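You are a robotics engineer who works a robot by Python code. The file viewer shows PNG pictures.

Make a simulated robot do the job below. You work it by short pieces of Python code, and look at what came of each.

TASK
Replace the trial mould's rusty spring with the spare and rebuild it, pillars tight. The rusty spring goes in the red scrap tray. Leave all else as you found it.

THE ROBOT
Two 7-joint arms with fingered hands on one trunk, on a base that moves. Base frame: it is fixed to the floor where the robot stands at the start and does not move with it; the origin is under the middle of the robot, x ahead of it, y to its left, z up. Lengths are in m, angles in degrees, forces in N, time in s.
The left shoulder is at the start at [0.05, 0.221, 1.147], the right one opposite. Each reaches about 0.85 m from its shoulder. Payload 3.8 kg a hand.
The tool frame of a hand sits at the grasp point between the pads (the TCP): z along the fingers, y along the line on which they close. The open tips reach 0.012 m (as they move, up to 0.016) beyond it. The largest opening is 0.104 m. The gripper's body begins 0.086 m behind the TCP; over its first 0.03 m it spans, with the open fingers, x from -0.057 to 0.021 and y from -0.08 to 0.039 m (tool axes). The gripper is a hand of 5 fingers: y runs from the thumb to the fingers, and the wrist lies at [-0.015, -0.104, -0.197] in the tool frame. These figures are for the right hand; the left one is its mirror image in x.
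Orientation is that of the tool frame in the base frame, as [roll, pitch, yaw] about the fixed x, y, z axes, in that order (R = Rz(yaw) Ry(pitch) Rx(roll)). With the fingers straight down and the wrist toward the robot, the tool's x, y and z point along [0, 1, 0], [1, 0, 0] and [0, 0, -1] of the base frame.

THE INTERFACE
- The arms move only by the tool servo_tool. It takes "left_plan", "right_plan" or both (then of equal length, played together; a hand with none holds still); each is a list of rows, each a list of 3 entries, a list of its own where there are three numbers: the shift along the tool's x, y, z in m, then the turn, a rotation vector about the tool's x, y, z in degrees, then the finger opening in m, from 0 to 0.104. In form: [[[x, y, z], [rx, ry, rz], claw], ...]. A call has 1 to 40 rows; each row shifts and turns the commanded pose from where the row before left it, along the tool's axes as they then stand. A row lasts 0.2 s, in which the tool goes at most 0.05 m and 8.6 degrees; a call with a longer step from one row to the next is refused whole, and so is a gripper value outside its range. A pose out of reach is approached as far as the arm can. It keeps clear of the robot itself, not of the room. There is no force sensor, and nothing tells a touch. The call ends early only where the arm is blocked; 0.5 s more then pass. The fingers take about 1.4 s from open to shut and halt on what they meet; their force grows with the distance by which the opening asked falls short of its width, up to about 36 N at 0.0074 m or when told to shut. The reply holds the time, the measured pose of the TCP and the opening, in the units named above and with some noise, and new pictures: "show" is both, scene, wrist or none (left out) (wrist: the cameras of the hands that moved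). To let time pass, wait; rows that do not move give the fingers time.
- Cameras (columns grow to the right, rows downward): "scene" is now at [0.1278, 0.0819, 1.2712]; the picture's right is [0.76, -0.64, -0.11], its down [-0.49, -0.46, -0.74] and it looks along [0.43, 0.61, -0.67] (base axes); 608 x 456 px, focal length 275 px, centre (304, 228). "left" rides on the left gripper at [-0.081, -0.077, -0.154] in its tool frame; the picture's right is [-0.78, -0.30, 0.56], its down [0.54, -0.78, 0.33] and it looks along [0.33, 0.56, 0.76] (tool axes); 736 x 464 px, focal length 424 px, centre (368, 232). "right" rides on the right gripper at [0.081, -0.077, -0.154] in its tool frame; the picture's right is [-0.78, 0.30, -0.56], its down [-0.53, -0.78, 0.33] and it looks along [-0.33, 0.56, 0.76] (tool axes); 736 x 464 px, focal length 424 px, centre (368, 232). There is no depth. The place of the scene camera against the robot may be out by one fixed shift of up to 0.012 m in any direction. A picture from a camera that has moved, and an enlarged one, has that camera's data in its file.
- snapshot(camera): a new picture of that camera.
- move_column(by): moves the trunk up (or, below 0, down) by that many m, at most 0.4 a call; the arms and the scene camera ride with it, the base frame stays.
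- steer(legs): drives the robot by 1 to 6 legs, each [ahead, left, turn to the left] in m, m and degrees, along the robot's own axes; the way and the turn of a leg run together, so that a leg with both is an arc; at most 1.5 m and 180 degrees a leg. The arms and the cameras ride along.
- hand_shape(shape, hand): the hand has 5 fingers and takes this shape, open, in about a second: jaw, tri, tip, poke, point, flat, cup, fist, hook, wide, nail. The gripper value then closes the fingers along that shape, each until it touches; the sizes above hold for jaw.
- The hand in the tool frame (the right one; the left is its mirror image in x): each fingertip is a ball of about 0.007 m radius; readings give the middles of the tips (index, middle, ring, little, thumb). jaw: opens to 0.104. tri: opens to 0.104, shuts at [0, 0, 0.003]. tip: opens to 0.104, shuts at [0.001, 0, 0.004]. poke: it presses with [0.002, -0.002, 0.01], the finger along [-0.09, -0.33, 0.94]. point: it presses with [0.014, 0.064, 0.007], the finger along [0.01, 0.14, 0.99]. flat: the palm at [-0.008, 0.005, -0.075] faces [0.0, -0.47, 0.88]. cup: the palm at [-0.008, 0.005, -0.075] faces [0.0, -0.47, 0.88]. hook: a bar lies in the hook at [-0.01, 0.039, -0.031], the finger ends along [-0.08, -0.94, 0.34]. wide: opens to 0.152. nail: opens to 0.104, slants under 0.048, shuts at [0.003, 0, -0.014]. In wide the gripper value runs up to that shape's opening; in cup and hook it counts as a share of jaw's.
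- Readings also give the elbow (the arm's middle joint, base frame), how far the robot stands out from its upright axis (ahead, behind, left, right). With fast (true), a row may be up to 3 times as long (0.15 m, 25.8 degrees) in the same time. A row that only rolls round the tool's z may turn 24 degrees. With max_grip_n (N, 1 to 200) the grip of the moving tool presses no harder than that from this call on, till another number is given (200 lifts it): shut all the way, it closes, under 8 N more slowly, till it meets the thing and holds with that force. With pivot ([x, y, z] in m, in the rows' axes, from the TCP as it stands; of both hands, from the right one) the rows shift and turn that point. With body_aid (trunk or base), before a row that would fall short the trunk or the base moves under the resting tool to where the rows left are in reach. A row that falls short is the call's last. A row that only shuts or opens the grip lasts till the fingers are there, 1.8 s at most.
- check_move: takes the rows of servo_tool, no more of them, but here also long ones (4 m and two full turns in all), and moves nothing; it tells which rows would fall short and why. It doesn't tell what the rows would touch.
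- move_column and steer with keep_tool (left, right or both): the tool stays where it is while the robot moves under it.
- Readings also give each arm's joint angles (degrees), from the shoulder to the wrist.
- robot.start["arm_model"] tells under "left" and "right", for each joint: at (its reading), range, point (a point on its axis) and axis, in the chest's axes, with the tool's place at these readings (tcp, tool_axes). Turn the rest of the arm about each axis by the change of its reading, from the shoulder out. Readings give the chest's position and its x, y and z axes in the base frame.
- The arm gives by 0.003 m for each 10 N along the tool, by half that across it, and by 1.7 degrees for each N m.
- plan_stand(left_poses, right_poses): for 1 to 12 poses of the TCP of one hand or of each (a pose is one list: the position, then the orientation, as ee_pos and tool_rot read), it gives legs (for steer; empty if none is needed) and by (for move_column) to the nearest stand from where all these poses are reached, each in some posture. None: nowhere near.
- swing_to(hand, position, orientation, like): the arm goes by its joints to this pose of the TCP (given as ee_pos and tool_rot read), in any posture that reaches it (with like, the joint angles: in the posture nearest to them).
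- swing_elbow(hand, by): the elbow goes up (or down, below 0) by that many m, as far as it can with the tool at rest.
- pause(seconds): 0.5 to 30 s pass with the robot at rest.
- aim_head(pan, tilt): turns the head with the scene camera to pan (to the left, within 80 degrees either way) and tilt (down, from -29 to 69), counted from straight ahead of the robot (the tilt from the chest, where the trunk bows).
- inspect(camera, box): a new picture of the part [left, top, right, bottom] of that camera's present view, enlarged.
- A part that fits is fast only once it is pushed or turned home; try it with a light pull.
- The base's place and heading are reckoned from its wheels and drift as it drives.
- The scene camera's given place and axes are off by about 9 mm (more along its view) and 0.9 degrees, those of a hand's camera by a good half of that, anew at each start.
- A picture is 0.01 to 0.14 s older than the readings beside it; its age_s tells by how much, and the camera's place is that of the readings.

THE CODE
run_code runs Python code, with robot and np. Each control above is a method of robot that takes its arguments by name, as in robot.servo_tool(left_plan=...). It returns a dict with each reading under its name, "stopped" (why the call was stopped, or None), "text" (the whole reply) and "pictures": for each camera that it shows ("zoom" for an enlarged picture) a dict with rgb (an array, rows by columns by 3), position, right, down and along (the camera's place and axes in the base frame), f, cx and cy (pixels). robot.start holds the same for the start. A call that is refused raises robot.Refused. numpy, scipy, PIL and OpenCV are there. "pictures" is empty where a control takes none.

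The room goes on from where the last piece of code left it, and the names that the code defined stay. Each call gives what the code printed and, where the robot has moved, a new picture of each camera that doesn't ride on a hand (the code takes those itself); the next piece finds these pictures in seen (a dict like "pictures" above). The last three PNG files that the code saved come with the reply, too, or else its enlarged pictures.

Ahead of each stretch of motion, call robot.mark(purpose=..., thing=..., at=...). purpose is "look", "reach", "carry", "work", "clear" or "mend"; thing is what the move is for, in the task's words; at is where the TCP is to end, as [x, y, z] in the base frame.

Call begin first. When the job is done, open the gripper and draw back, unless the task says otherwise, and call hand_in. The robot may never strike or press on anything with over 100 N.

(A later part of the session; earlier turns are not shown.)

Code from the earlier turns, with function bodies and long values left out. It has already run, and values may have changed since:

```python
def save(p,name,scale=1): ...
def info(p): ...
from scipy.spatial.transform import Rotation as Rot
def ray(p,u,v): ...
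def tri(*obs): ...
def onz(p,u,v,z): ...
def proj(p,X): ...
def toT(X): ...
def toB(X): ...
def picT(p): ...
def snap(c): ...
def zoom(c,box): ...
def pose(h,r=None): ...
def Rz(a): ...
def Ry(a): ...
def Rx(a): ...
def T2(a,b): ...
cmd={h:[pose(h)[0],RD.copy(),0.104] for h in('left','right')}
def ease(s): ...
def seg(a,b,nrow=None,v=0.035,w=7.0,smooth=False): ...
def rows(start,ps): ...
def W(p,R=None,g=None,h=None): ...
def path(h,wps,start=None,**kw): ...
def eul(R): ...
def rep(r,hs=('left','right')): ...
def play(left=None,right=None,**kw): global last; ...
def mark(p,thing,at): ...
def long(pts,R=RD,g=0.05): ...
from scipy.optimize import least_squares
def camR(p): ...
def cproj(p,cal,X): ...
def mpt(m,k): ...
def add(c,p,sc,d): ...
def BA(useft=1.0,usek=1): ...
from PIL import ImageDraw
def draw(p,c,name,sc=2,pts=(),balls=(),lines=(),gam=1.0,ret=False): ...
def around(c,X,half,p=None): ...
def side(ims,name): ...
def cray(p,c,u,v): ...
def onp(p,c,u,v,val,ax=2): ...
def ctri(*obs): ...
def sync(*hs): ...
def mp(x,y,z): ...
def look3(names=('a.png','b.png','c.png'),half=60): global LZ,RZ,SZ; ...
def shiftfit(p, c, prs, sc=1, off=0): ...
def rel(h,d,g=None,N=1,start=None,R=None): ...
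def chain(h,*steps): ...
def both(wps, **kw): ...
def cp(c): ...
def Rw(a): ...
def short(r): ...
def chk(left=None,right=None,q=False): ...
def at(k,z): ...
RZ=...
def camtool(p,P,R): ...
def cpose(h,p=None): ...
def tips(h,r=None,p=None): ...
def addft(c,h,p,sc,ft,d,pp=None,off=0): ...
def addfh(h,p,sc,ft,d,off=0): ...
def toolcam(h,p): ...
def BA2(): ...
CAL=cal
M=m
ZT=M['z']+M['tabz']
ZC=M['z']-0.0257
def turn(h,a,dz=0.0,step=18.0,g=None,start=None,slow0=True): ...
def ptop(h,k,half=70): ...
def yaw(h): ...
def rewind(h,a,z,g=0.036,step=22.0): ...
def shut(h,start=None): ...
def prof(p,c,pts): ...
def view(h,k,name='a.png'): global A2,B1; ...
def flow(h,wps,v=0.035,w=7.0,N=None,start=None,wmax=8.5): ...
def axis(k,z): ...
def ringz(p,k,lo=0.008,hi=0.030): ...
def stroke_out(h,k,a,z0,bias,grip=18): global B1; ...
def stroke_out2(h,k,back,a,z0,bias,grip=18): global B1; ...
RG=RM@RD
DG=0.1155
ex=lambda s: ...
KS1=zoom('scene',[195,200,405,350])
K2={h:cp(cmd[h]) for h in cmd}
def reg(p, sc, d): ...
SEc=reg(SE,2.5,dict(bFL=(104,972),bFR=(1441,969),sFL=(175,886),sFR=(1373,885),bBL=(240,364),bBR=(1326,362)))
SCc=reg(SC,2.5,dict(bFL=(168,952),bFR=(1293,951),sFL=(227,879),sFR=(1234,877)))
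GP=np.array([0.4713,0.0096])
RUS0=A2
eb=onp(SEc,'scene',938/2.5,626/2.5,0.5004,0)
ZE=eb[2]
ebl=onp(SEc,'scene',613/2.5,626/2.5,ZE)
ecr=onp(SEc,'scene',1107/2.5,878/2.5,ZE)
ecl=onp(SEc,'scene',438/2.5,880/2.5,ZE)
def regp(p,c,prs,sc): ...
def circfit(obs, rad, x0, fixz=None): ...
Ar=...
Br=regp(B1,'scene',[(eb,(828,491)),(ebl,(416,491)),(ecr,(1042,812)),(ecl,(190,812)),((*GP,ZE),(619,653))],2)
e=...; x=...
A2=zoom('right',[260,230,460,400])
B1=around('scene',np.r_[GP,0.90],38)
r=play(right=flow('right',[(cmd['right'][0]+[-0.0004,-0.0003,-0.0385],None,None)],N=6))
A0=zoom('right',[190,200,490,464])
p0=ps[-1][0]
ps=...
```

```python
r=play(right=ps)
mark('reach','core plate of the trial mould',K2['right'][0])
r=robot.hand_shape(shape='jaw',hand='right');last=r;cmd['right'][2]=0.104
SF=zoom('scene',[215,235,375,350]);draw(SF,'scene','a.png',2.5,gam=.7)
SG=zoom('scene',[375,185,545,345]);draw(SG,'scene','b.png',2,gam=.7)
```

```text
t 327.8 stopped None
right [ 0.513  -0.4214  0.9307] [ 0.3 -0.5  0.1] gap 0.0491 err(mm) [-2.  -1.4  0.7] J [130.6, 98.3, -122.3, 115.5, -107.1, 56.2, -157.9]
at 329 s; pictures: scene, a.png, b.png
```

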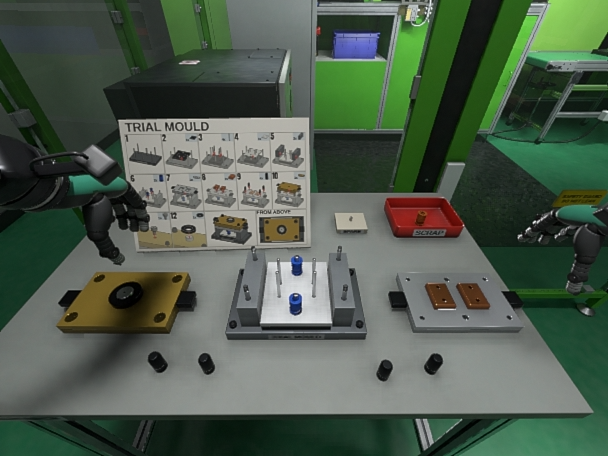

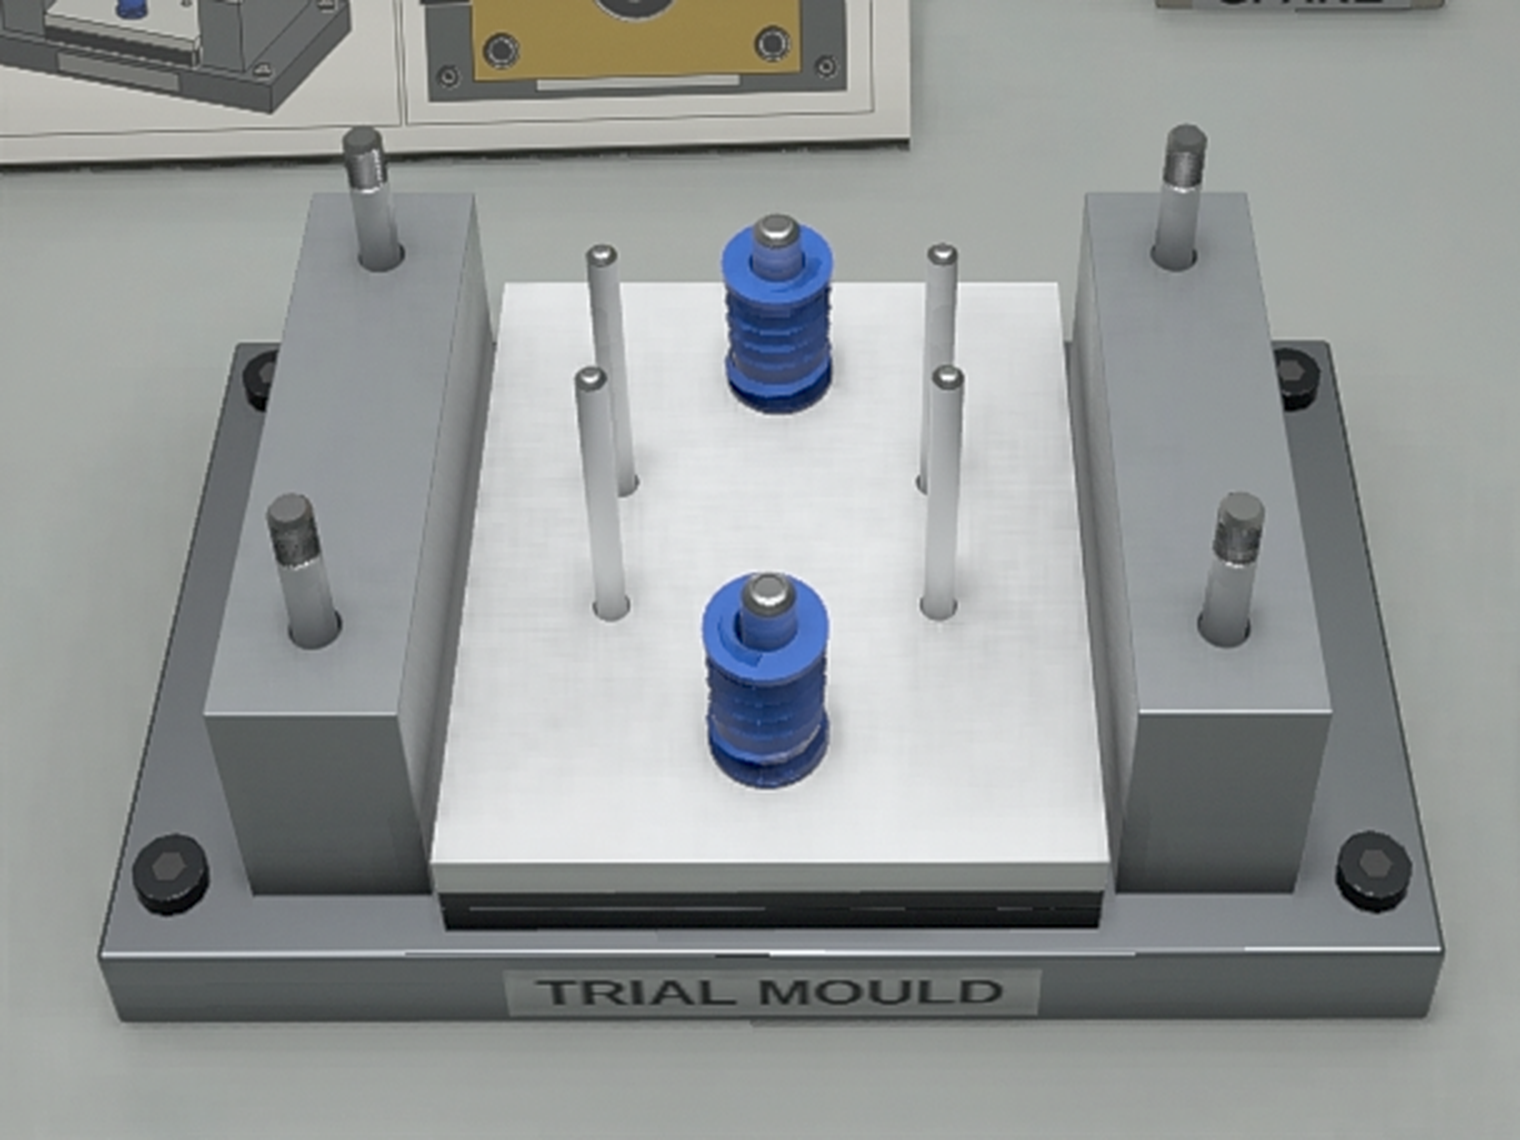

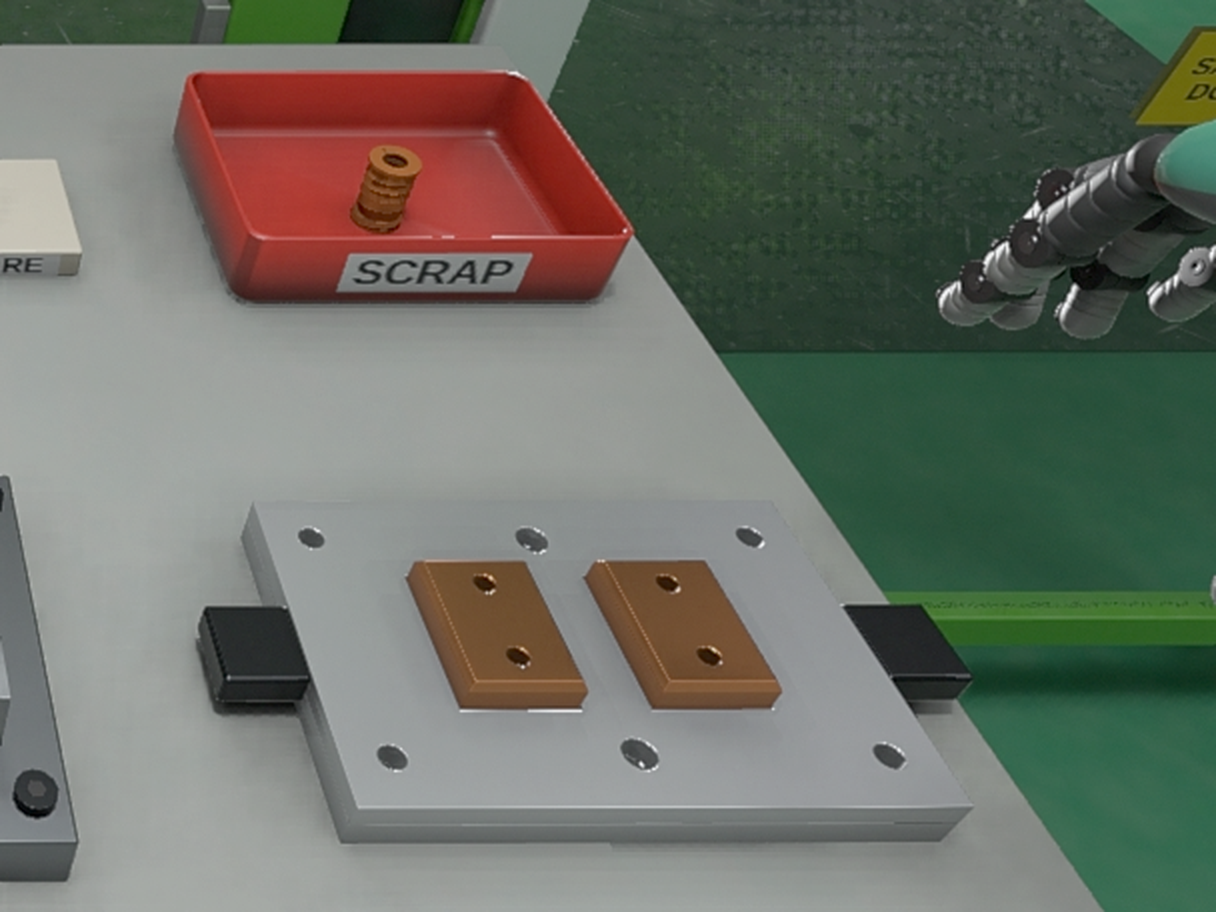

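```python
cs=np.array([onp(SG,'scene',u/2,v/2,ZT+0.0224) for u,v in[(358,807),(973,807),(254,502),(773,502)]]);print(cs,cs.mean(0),(K2['left'][0]+K2['right'][0])/2)
gl=K2['left'][0]+[0.0005,0,0];gr=K2['right'][0]+[0.0008,0.001,0]
pl=flow('left',[((0.51,-0.08,0.99),RG,0.055),(gl+[0,0.001,0.13],RG,None),(gl+[0,0.001,0.04],RG,None),(gl,RG,0.05)],v=0.042)
pr=[cmd['right']]*(len(pl)-8)
pr=[[x[0],x[1],0.104-(0.104-0.06)*(i+1)/len(pr)] for i,x in enumerate(pr)]
pr+=flow('right',[(gr+[0,-0.001,0.04],RG,0.055),(gr,RG,0.05)],N=8,start=pr[-1])
ok,_=chk(left=pl,right=pr)
if ok:
    r=play(left=pl,right=pr)
    look3();print(cpose('left',LZ)[0],cpose('right',RZ)[0])
```

```text
[[ 0.4543 -0.2061  0.8241]
 [ 0.4542 -0.4003  0.8241]
 [ 0.5785 -0.2061  0.8241]
 [ 0.5785 -0.4015  0.8241]] [ 0.5164 -0.3035  0.8241] [ 0.5161 -0.3036  0.8167]
every row is in reach
t 332.4 stopped None
left [ 0.5144 -0.1899  0.8167] [ 0.2  0.1 -0.1] gap 0.0489 err(mm) [-2.4 -2.4  0.1] J [79.4, -8.4, -92.8, 77.0, 34.4, -84.5, 89.3]
right [ 0.5179 -0.4179  0.8182] [ 0.2 -0.3  0.2] gap 0.0492 err(mm) [1.3 0.9 1.4] J [117.1, 91.9, -129.9, 110.4, -118.5, 36.4, -147.1]
[ 0.5147 -0.1903  0.8179] [ 0.5181 -0.4187  0.817 ]
at 332 s; pictures: scene, a.png
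```

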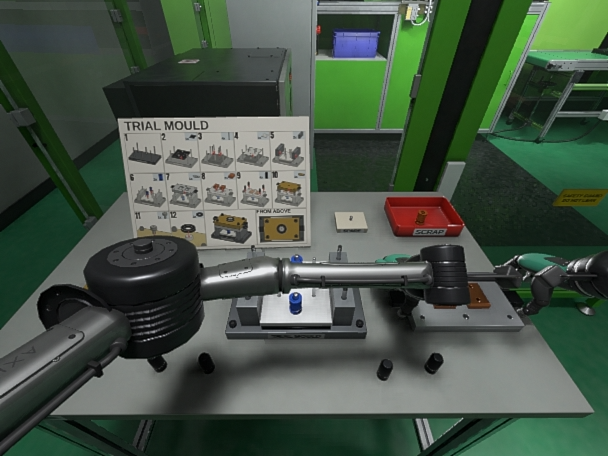

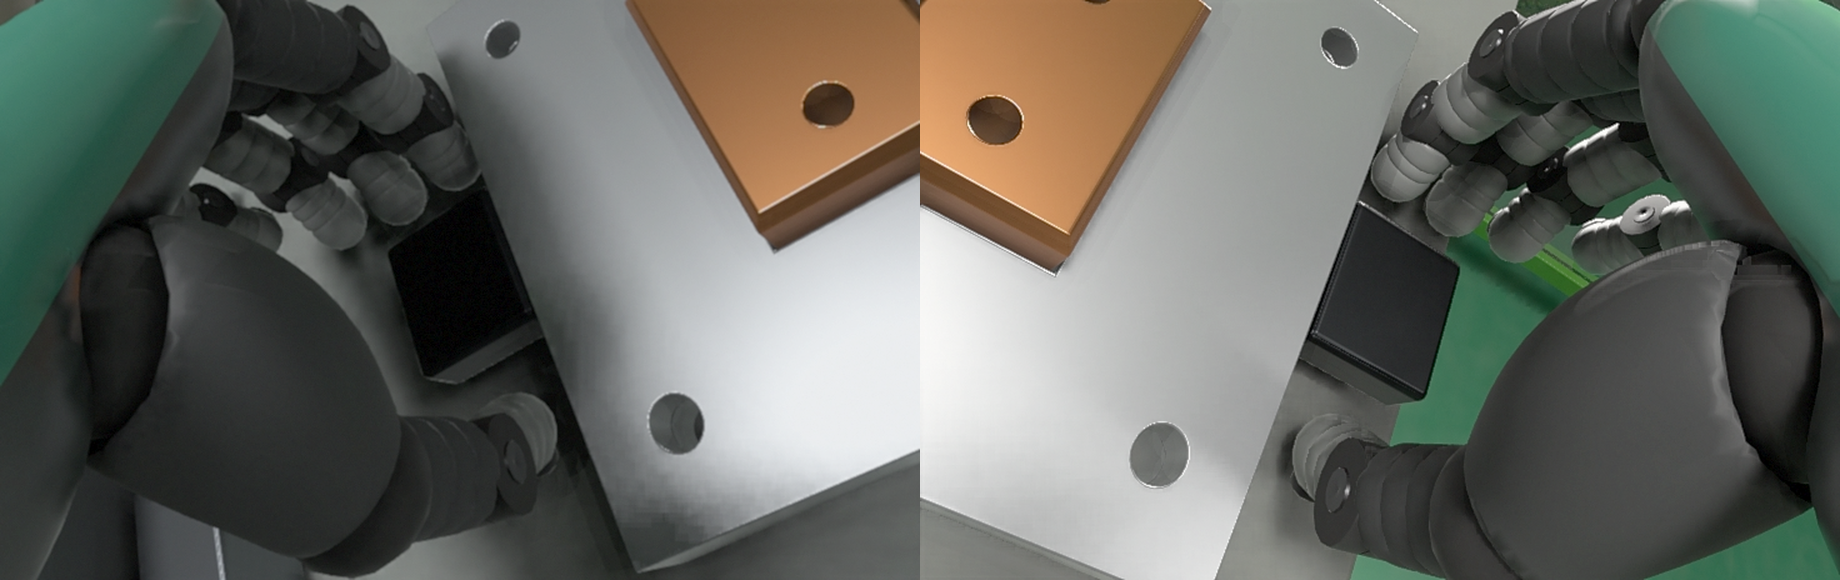

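```python
r=play(left=chain('left',((0.0008,0.001,0),0.042,1),((0,0,0),0.0,1)),right=chain('right',((-0.0005,0,0),0.042,1),((0,0,0),0.0,1)),max_grip_n=200)
K3={h:cp(cmd[h]) for h in cmd}
mark('carry','core plate of the trial mould',mp(0,-DG,0.901))
r=play(**both([(0,0,0.03)],N=4))
look3();print(r['left_fingertips'],r['right_fingertips'])
```

```text
t 334.4 stopped None
left [ 0.5145 -0.1861  0.8177] [ 0.2 -0.3  0.2] gap 0.0223 err(mm) [-3.   0.4  1.1] J [79.4, -8.1, -92.8, 77.2, 34.4, -84.8, 89.6]
right [ 0.5148 -0.4179  0.8164] [ 0.2 -0.4  0.4] gap 0.0232 err(mm) [-1.3  0.9 -0.4] J [117.0, 92.1, -130.0, 110.5, -118.5, 36.2, -147.6]
t 335.7 stopped None
left [ 0.5174 -0.1873  0.8458] [0.2 0.1 0. ] gap 0.0204 err(mm) [-0.1 -0.8 -0.8] J [81.4, -7.6, -89.9, 79.5, 36.0, -87.8, 88.0]
right [ 0.516  -0.4213  0.8464] [ 0.3 -0.2  0.2] gap 0.0219 err(mm) [-0.1 -2.5 -0.4] J [118.5, 94.8, -125.5, 112.7, -114.7, 42.0, -151.5]
[[-0.0095, 0.0219, 0.0059], [0.0109, 0.022, 0.0037], [0.0276, 0.0151, 0.0008], [0.0421, 0.0165, -0.0116], [-0.0005, -0.0178, 0.0034]] [[0.0086, 0.0216, 0.0038], [-0.0103, 0.0224, 0.0035], [-0.0268, 0.0162, -0.0003], [-0.0431, 0.017, -0.0119], [0.001, -0.0192, 0.002]]
at 336 s; pictures: scene, a.png
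```

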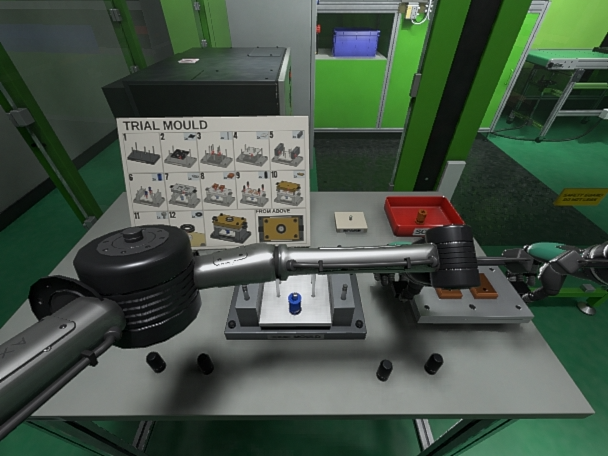

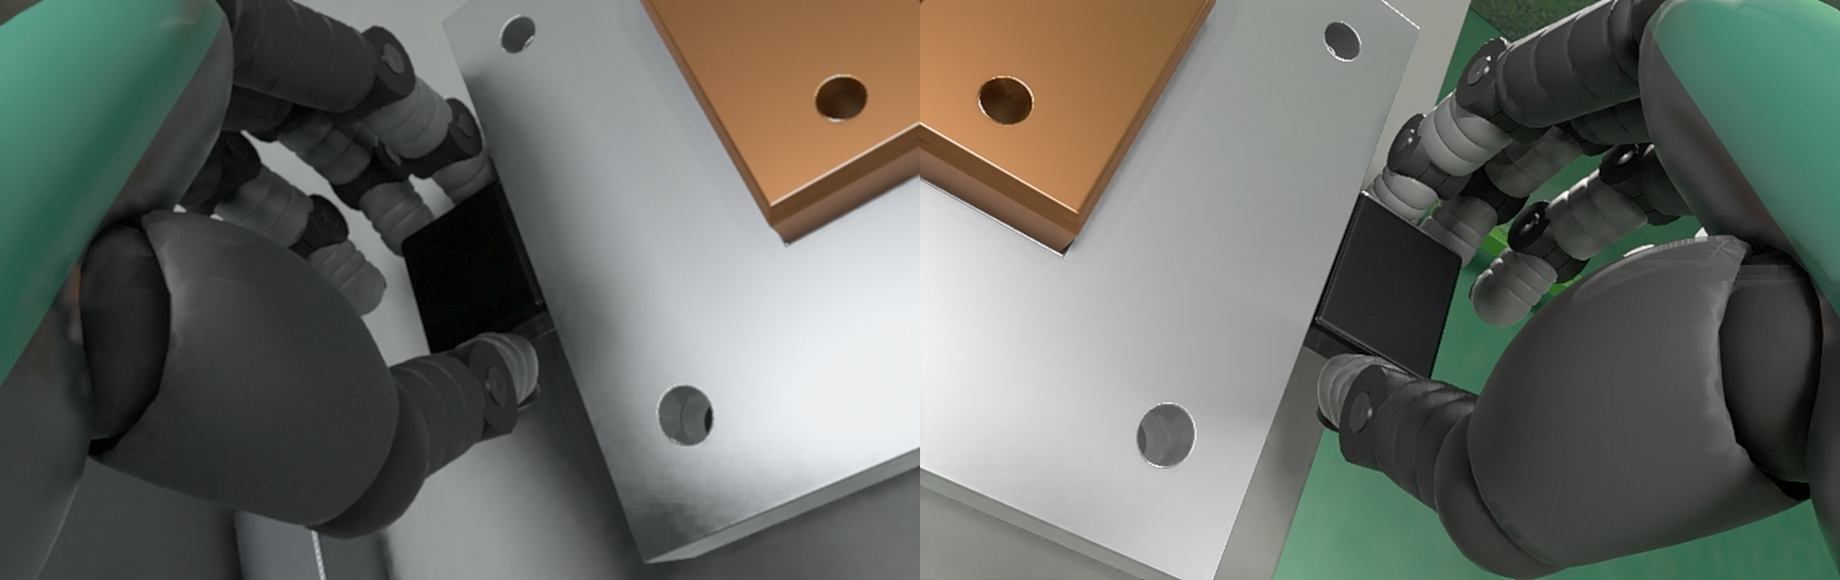

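```python
b=both([(0,0.002,0.075),(0,0.035,0.115),(0,0.16,0.12),(0,0.30,0.115),(0,0.3128,0.102)],v=0.028)
ok,_=chk(**b)
if ok:
    r=play(**b)
    look3(('b.png',))
    KS2=zoom('scene',[205,210,395,352]);draw(KS2,'scene','c.png',2.5,gam=.7)
```

```text
every row is in reach
t 339.6 stopped None
left [0.5196 0.1265 0.9499] [ 0.   0.1 -0.3] gap 0.0206 err(mm) [2.1 0.2 1.3] J [89.9, 54.8, -80.1, 127.1, 52.9, -83.3, 71.8]
right [ 0.5175 -0.1066  0.949 ] [ 0.2 -0.1 -0.5] gap 0.0162 err(mm) [ 1.3 -0.6  0.2] J [116.5, 49.5, -107.5, 126.5, -120.3, 73.2, -95.9]
at 340 s; pictures: scene, b.png, c.png
```

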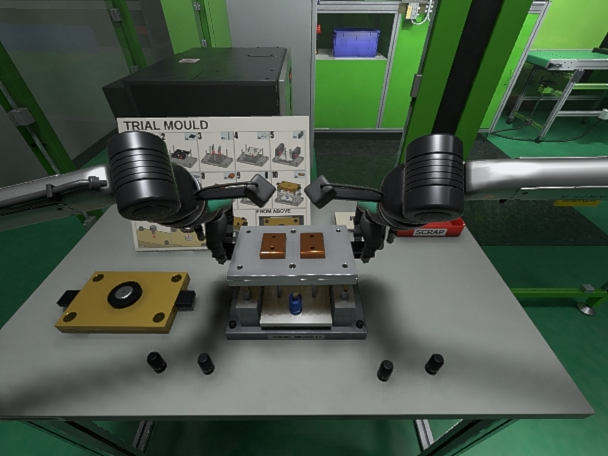

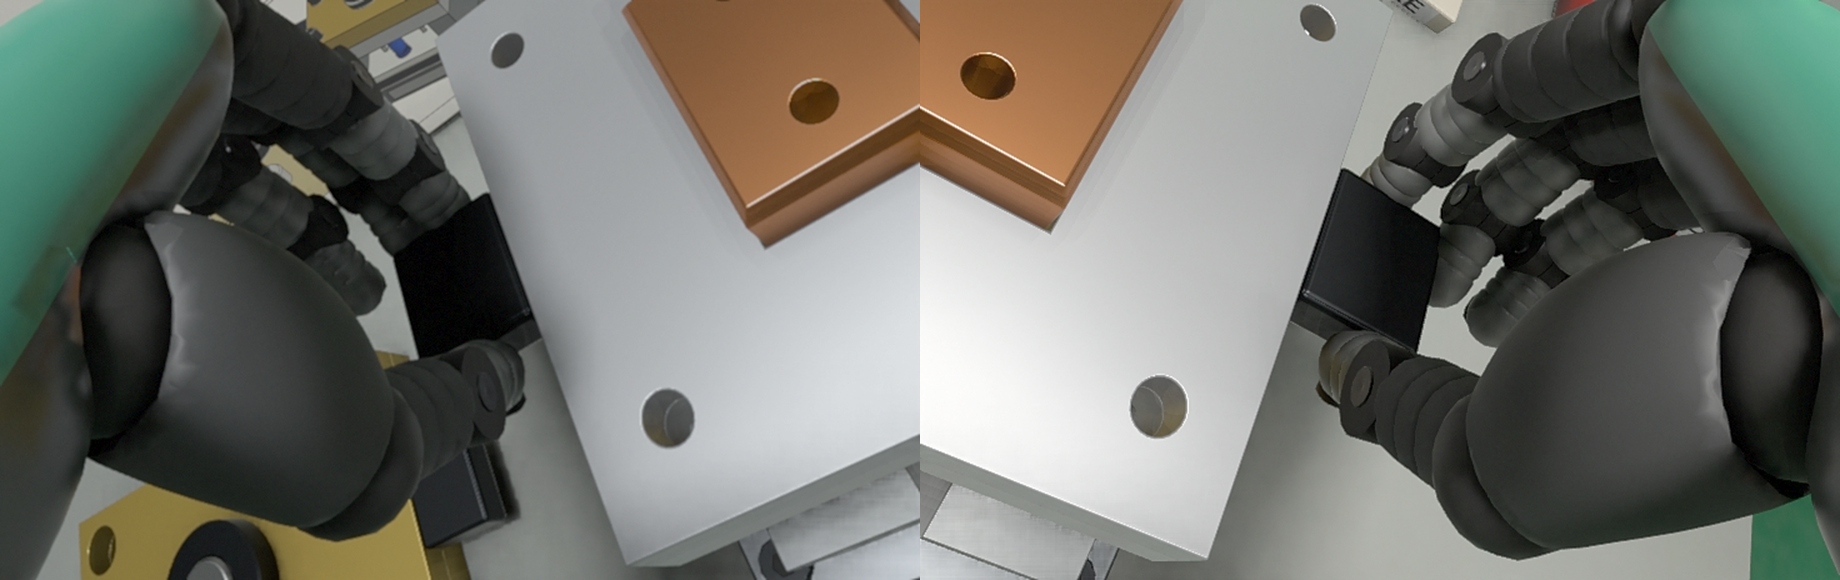

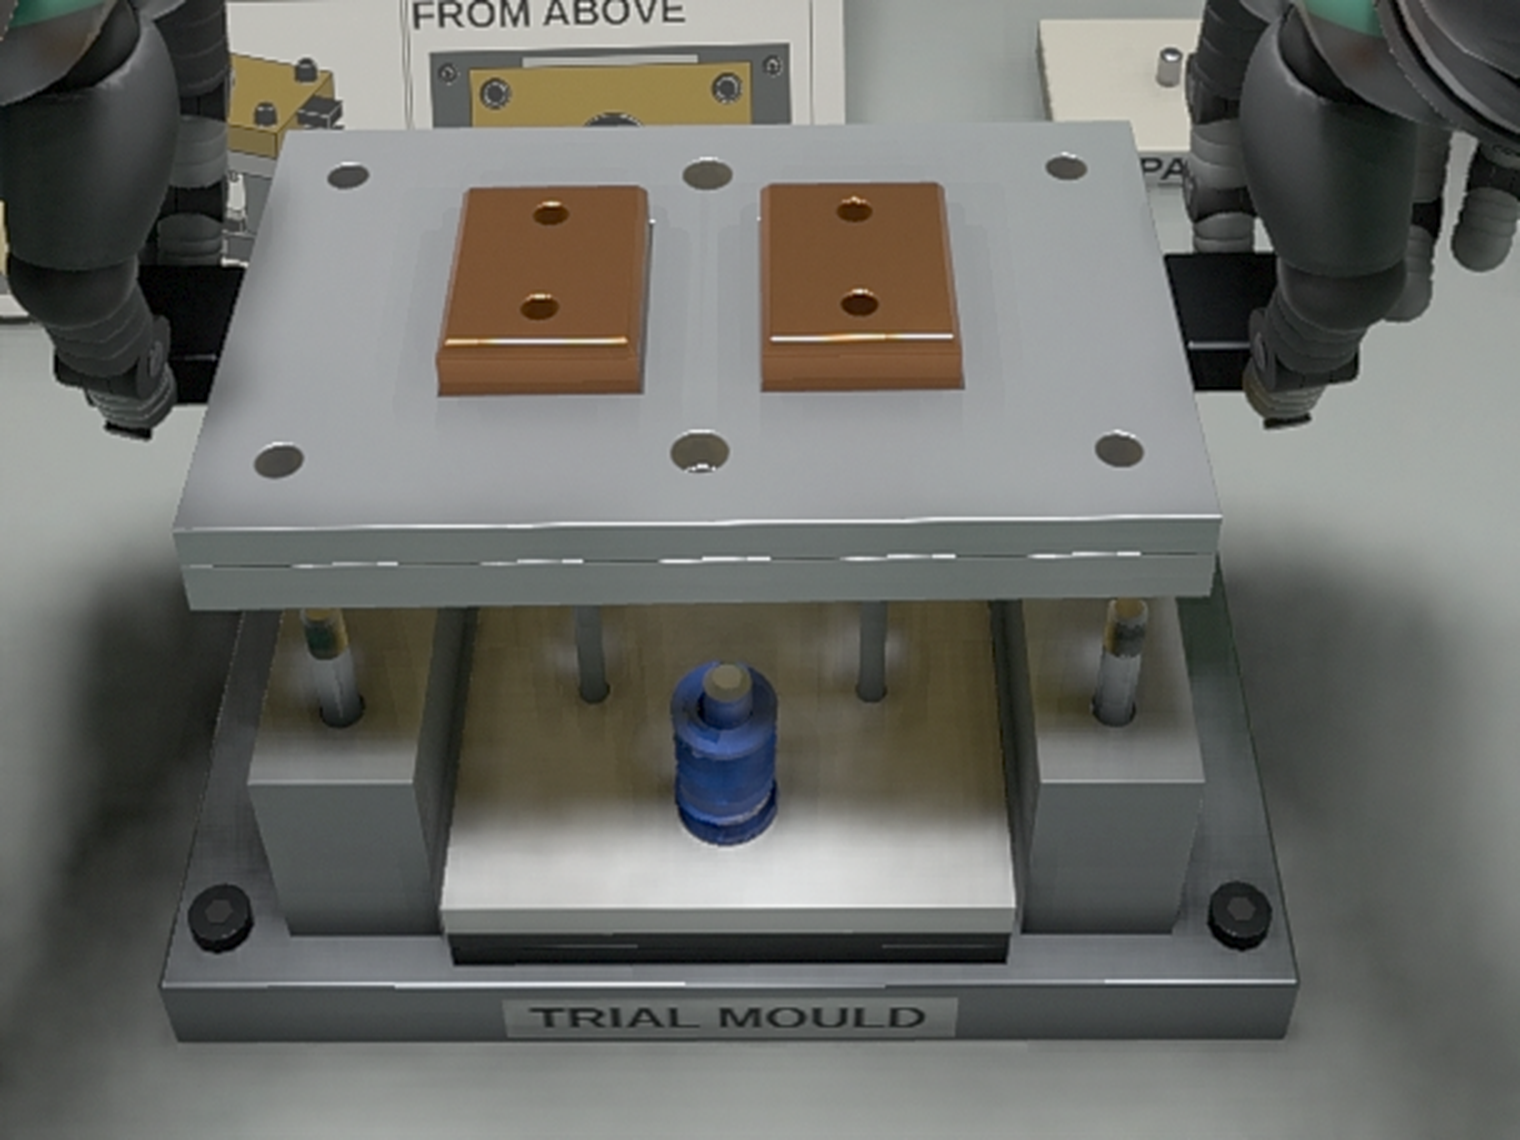

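```python
print(last['left_fingertips'],last['right_fingertips'])
CP={}
for k,uv in dict(cFL=(241,688),cFR=(1211,687),cBL=(336,253),cBR=(1135,252),hFL=(335,612),hFR=(1118,611),hBL=(394,303),hBR=(1074,301),hF=(727,611),hB=(734,306)).items():
    CP[k]=onp(SCc,'scene',uv[0]/2.5,uv[1]/2.5,ZC)
CP['dFL']=onp(SCc,'scene',259/2.5,751/2.5,CP['cFL'][0],0);CP['dFR']=onp(SCc,'scene',1197/2.5,750/2.5,CP['cFR'][0],0)
for k in CP:print(k,CP[k])
def platefit(MP,cen,obs,x0=None,sig=None):
    # obs: (picture,camera,scale,offset,{key:(u,v)},sigma of camera shift)
    def un(x): return x[:3],Rot.from_rotvec(x[3:6]).as_matrix()
    def f(x):
        t_,R=un(x);e=[]
        for i,(p,c,sc,off,d,sg) in enumerate(obs):
            nu=x[6+6*i:12+6*i];cc=CAL[c].copy();cc[3:6]+=nu[3:]
            for k,(u,v) in d.items(): e+=list((cproj(p,cc,cen+t_+R@(MP[k]-cen)-nu[:3])-np.array([(u-off)/sc,v/sc]))/p['f']/(0.0005 if c=='scene' else 0.002))
            e+=list(nu[:3]/sg)+list(nu[3:]/np.radians(0.02 if c=='scene' else 0.2))
        return np.array(e)
    x=np.zeros(6+6*len(obs));x[2]=0.04
    s=least_squares(f,x,x_scale='jac');t_,R=un(s.x);sd=np.sqrt(np.diag(np.linalg.inv(s.jac.T@s.jac)))
    print('shift mm',np.round(t_*1000,2),'rot deg',np.round(np.degrees(s.x[3:6]),2),'sd',np.round(sd[:3]*1000,2),np.round(np.degrees(sd[3:6]),2),'cost',round(s.cost,1))
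    return t_,R
cen=np.array([M['x'],M['y'],ZC-0.007])
KS2c=reg(KS2,2.5,dict(bFL=(160,987),bFR=(1300,984),sFL=(218,912),sFR=(1241,909)))
oS=(KS2c,'scene',2.5,0,dict(cFL=(173,531),cFR=(1222,518),cBL=(286,130),cBR=(1130,121),hFL=(278,460),hFR=(1119,450),hBL=(348,175),hBR=(1066,167),hF=(699,452),hB=(707,173),dFL=(192,610),dFR=(1210,596)),0.0001)
oL=(LZ,'left',1.25,0,dict(hFL=(668,418),hBL=(507,49),cFL=(628,565),cBL=(437,36)),0.0015)
oR=(RZ,'right',1.25,920,dict(hFR=(1158,406),hBR=(1318,22),cFR=(1208,557)),0.0015)
t_,R=platefit(CP,cen,[oS]);t_,R=platefit(CP,cen,[oS,oL,oR])
def holes(MP,cen,t_,R,dz):
    for k in('hFL','hFR','hBL','hBR'):
        X=cen+t_+R@(MP[k]+[0,0,dz]-cen);print(k,'off mm',np.round((X-MP[k])[:2]*1000,1),'z',round(X[2],4))
holes(CP,cen,t_,R,-0.0224)
print('reference, lifted earlier:')
KS1c=reg(KS1,2,dict(bFL=(176,796),bFR=(998,794),sFL=(217,742),sFR=(955,740)))
_=platefit(CP,cen,[(KS1c,'scene',2,0,dict(cFL=(190,454),cFR=(965,451),cBL=(273,145),cBR=(902,142),hFL=(267,399),hFR=(891,397),hBL=(319,179),hBR=(853,178),hF=(579,396),hB=(586,181),dFL=(203,507),dFR=(957,505)),0.0001)])
```

```text
[[0.0002, 0.0208, 0.0043], [0.0109, 0.022, 0.0037], [0.0276, 0.0151, 0.0008], [0.0421, 0.0165, -0.0116], [0.002, -0.019, 0.0015]] [[0.0073, 0.0247, 0.0047], [-0.0121, 0.0135, 0.0037], [-0.0267, 0.0103, 0.0], [-0.0417, 0.0135, -0.0119], [0.0017, -0.0142, 0.0023]]
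cFL [0.4528 0.1068 0.9079]
cFR [ 0.4529 -0.0882  0.9079]
cBL [0.5777 0.1071 0.9079]
cBR [ 0.5781 -0.0883  0.9079]
hFL [0.4713 0.0908 0.9079]
hFR [ 0.4715 -0.0717  0.9079]
hBL [0.5606 0.0906 0.9079]
hBR [ 0.5613 -0.0717  0.9079]
hF [0.4715 0.0095 0.9079]
hB [0.5596 0.0096 0.9079]
dFL [0.4528 0.1065 0.8858]
dFR [ 0.4529 -0.0881  0.8857]
reg [-0.1  0.3 -0.3] [-0.4 -0.6 -0.1 -0.9  0.4  0.8  0.2  0.7]
shift mm [ 7.89  4.99 44.86] rot deg [-0.31  3.8   0.6 ] sd [0.28 0.2  0.28] [0.1  0.11 0.08] cost 12.1
shift mm [ 7.94  4.97 44.78] rot deg [-0.31  3.8   0.59] sd [0.27 0.2  0.27] [0.1  0.1  0.07] cost 22.9
hFL off mm [6.2 4.4] z 0.9328
hFR off mm [7.9 4.4] z 0.9336
hBL off mm [6.  5.3] z 0.9269
hBR off mm [7.7 5.4] z 0.9277
reference, lifted earlier:
reg [-0.3  0.4 -0.1] [-0.6 -0.5 -0.2 -0.8  0.5  0.7  0.3  0.6]
shift mm [ 2.57  0.39 59.26] rot deg [-0.35  0.97 -0.13] sd [0.27 0.2  0.27] [0.1  0.11 0.08] cost 26.0
at 340 s; pictures: none, as the robot has not moved
```

```python
def rigid(cen,t_,R,ztarget,N=4,frac=1.0):
    # move both hands so that the plate comes to be level and centred, ztarget above its seat
    c0=cen+t_;out={}
    for h in('left','right'):
        p,Q,g=cmd[h];ps=[]
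        for i in range(1,N+1):
            s=ease(i/N);Rs=Rot.from_rotvec(-Rot.from_matrix(R).as_rotvec()*s*frac).as_matrix()
            d=np.array([-t_[0]*frac,-t_[1]*frac,ztarget-t_[2]])*s
            ps.append([c0+d+Rs@(p-c0),Rs@Q,g])
        out[h]=ps
    return out
b=rigid(cen,t_,R,0.0405,N=5)
r=play(**b);print(last['left_fingertips'],last['right_fingertips'])
look3(('b.png',))
KS2=zoom('scene',[205,210,395,352]);draw(KS2,'scene','c.png',2.5,gam=.7)
```

```text
t 341.1 stopped None
left [0.5139 0.121  0.946 ] [ 0.5 -3.6 -0.7] gap 0.0201 err(mm) [ 3.4 -0.4  1.4] J [88.8, 55.1, -81.3, 130.9, 47.0, -83.4, 75.0]
right [ 0.5087 -0.1136  0.9457] [ 0.5 -3.9 -1.3] gap 0.0161 err(mm) [ 1.9 -2.7  2.4] J [115.8, 52.4, -109.0, 131.7, -127.2, 74.1, -91.3]
[[-0.0075, 0.0212, 0.0055], [0.0126, 0.0207, 0.0044], [0.0276, 0.0151, 0.0008], [0.0421, 0.0165, -0.0116], [0.001, -0.0188, 0.0035]] [[0.0074, 0.025, 0.0048], [-0.0121, 0.0135, 0.0037], [-0.0267, 0.0103, 0.0], [-0.0417, 0.0135, -0.0119], [0.0001, -0.014, 0.0024]]
at 341 s; pictures: scene, b.png, c.png
```

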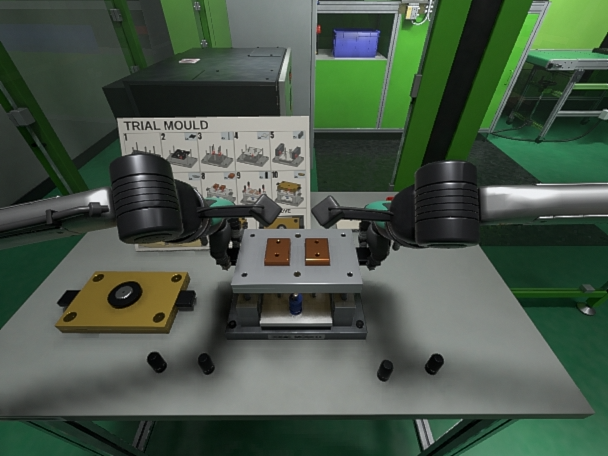

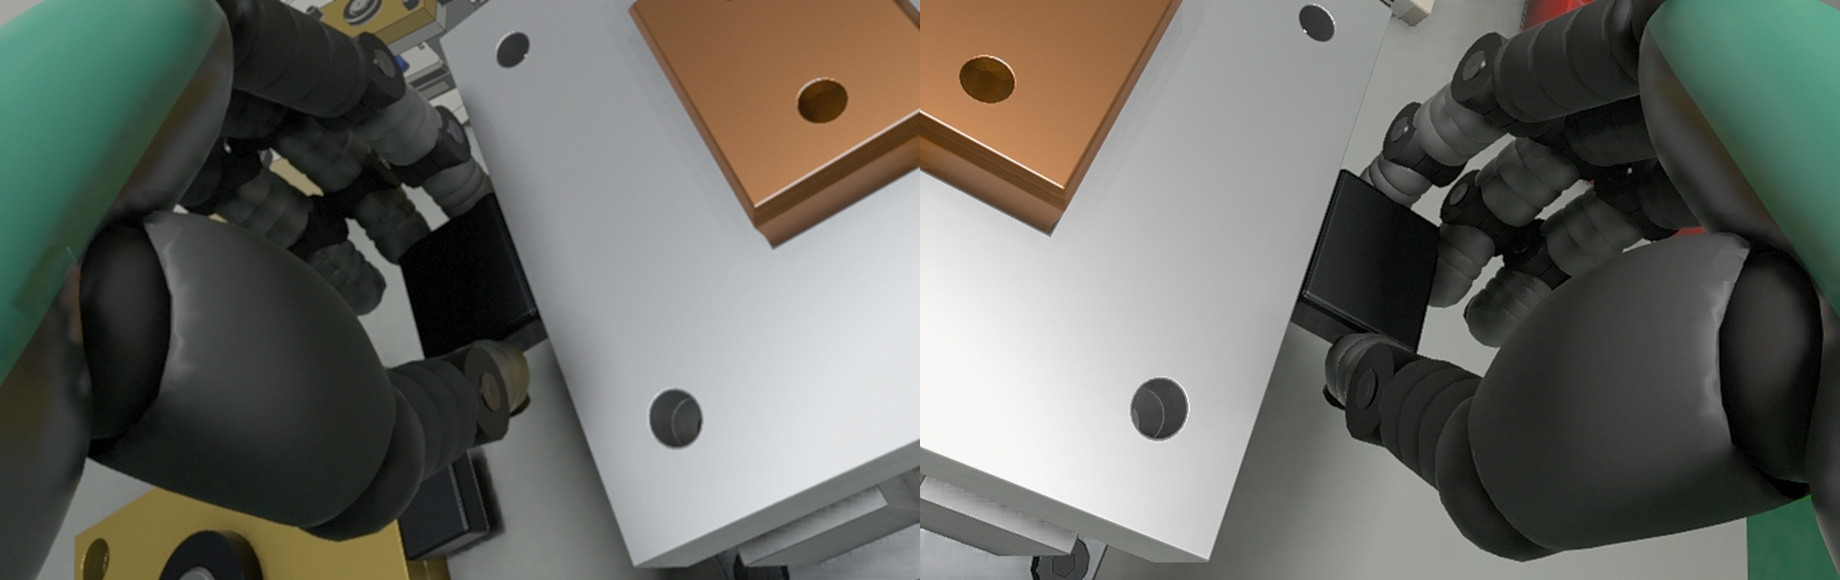

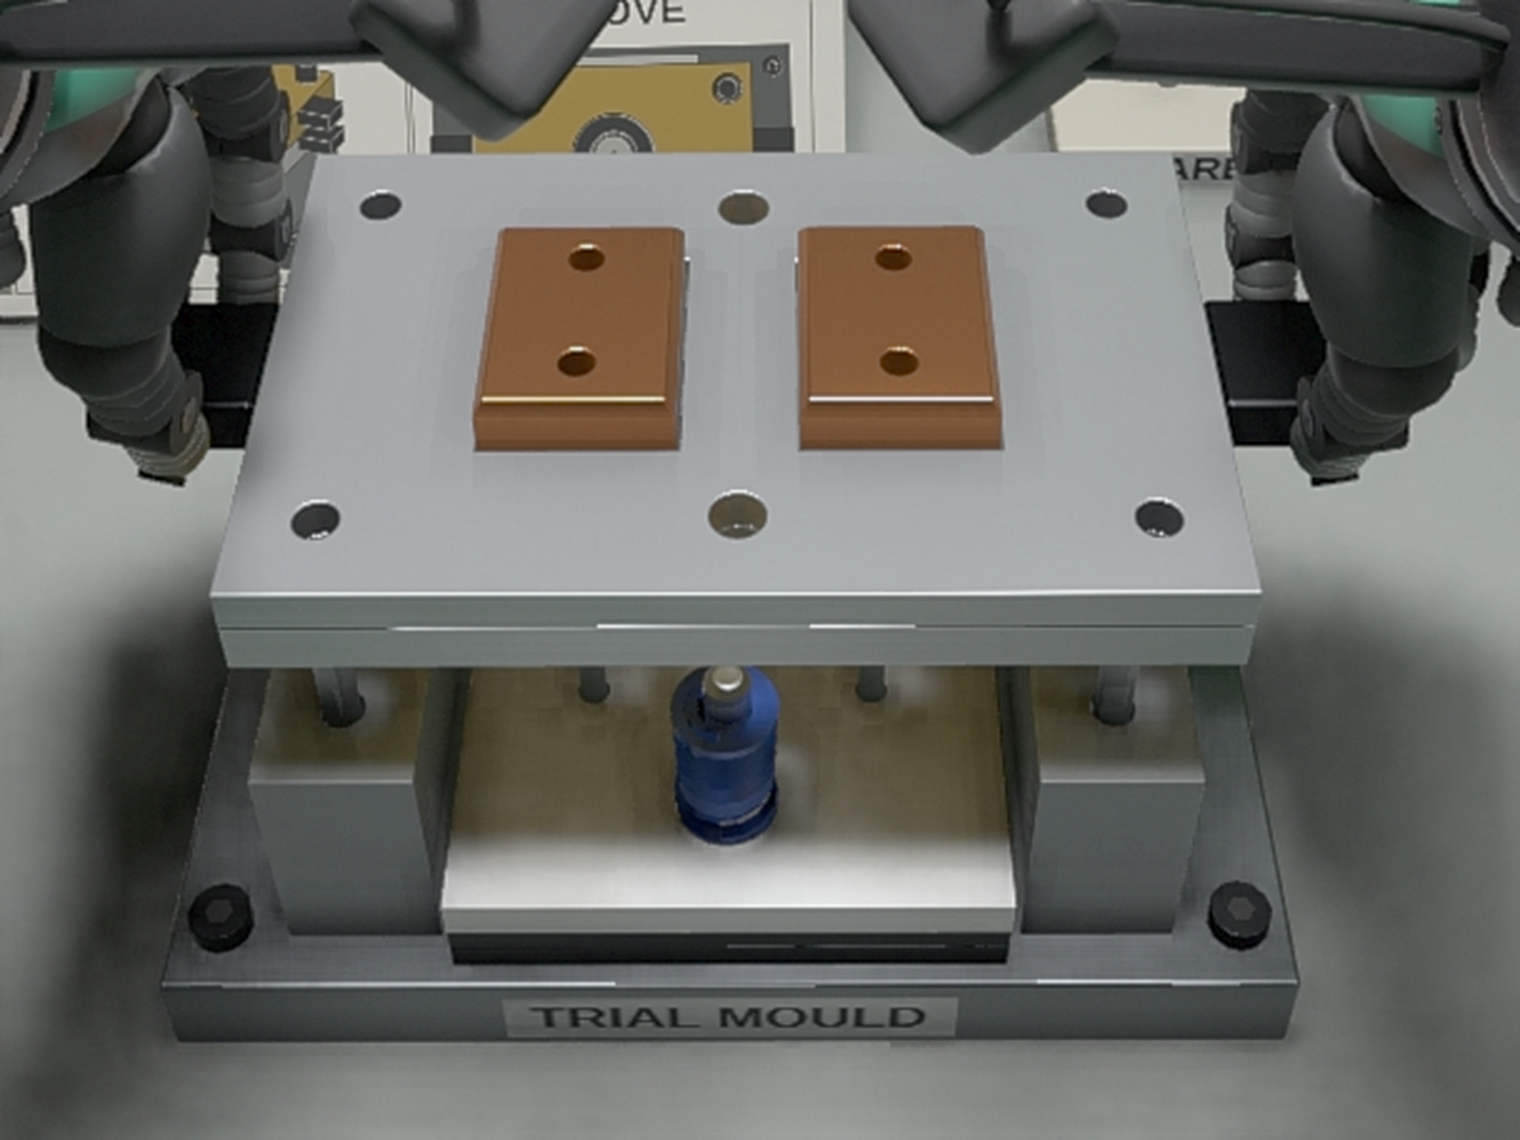

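```python
KS2c=reg(KS2,2.5,dict(bFL=(160,987),bFR=(1300,984),sFL=(218,912),sFR=(1241,909)))
oS=(KS2c,'scene',2.5,0,dict(cFL=(210,597),cFR=(1262,594),cBL=(316,155),cBR=(1171,154),hFL=(315,520),hFR=(1159,517),hBL=(380,205),hBR=(1106,203),hF=(737,514),hB=(743,207),dFL=(229,667),dFR=(1247,664)),0.0001)
oL=(LZ,'left',1.25,0,dict(hFL=(676,418),hBL=(512,48),cFL=(636,567),cBL=(441,35)),0.0015)
oR=(RZ,'right',1.25,920,dict(hFR=(1159,409),hBR=(1317,22),cFR=(1211,559)),0.0015)
t_,R=platefit(CP,cen,[oS,oL,oR]);holes(CP,cen,t_,R,-0.0224)
```

```text
reg [ 0.1  0.3 -0.4] [-0.4 -0.6 -0.1 -0.9  0.4  0.8  0.2  0.8]
shift mm [-0.84 -2.65 39.97] rot deg [-0.02  0.08  0.1 ] sd [0.26 0.2  0.27] [0.11 0.11 0.07] cost 28.0
hFL off mm [-1.  -2.7] z 0.9255
hFR off mm [-0.7 -2.7] z 0.9255
hBL off mm [-1.  -2.6] z 0.9254
hBR off mm [-0.7 -2.6] z 0.9254
at 341 s; pictures: none, as the robot has not moved
```

```python
import cv2
def track(p0,p1,d,sc,guess=None,win=14):
    g0=cv2.cvtColor(np.asarray(p0['rgb']).astype('uint8'),cv2.COLOR_RGB2GRAY);g1=cv2.cvtColor(np.asarray(p1['rgb']).astype('uint8'),cv2.COLOR_RGB2GRAY)
    ks=list(d);a=np.array([d[k] for k in ks],np.float32)/sc-.5
    b=a.copy() if guess is None else np.array([guess[k] for k in ks],np.float32)/sc-.5
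    b,st,err=cv2.calcOpticalFlowPyrLK(g0,g1,a.reshape(-1,1,2),b.reshape(-1,1,2),winSize=(win,win),maxLevel=1,flags=cv2.OPTFLOW_USE_INITIAL_FLOW,criteria=(3,50,0.001))
    return {k:tuple((b[i,0]+.5)*sc) for i,k in enumerate(ks)}
BASE0=dict(bFL=(160,987),bFR=(1300,984),sFL=(218,912),sFR=(1241,909));KSref=KS2;PT0=oS[4]
def measure_plate(MP,cen,ref,base,pts,tg,keys=None,name='c.png'):
    global KSn
    KSn=zoom('scene',[205,210,395,352])
    gb={k:np.array(base[k])+2.5*(cproj(KSn,CAL['scene'],mpt(M,k))-cproj(ref,CAL['scene'],mpt(M,k))) for k in base}
    pc=reg(KSn,2.5,track(ref,KSn,base,2.5,gb))
    keys=keys or [k for k in pts if k[0]=='h']
    gs={k:cproj(pc,CAL['scene'],MP[k]+tg)*2.5 for k in keys}
    tr=track(ref,KSn,{k:pts[k] for k in keys},2.5,gs,win=26)
    out=platefit(MP,cen,[(pc,'scene',2.5,0,tr,0.0001)])
    im=draw(KSn,'scene',0,2.5,gam=.7,ret=1);d=ImageDraw.Draw(im)
    for u,v in tr.values():d.line([u-6,v,u+6,v],fill=(255,0,0));d.line([u,v-6,u,v+6],fill=(255,0,0))
    im.save(name);return out
b={h:rel(h,(0.0007,0.0022,-0.003),None,3) for h in cmd}
r=play(**b)
t_,R=measure_plate(CP,cen,KSref,BASE0,PT0,np.array([0,0,0.037]));holes(CP,cen,t_,R,-0.0224)
```

```text
t 342.2 stopped None
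left [0.5124 0.1231 0.9423] [ 0.5 -3.6 -0.6] gap 0.0201 err(mm) [ 1.1 -0.5  0.7] J [88.4, 55.7, -81.5, 131.2, 46.6, -83.0, 75.0]
right [ 0.5089 -0.1093  0.9401] [ 0.4 -3.5 -0.9] gap 0.0162 err(mm) [ 1.4 -0.6 -0.2] J [115.3, 51.5, -109.0, 131.1, -127.5, 73.9, -91.1]
reg [ 0.1  0.2 -0.6] [-0.5 -0.6 -0.2 -0.8  0.4  0.7  0.3  0.8]
shift mm [ 0.79  0.67 35.61] rot deg [-0.11  0.02  0.56] sd [0.47 0.21 0.48] [0.17 0.19 0.12] cost 5.2
hFL off mm [-0.   0.2] z 0.921
hFR off mm [1.6 0.2] z 0.9213
hBL off mm [-0.   1.1] z 0.9209
hBR off mm [1.6 1.1] z 0.9212
at 342 s; pictures: scene, c.png
```

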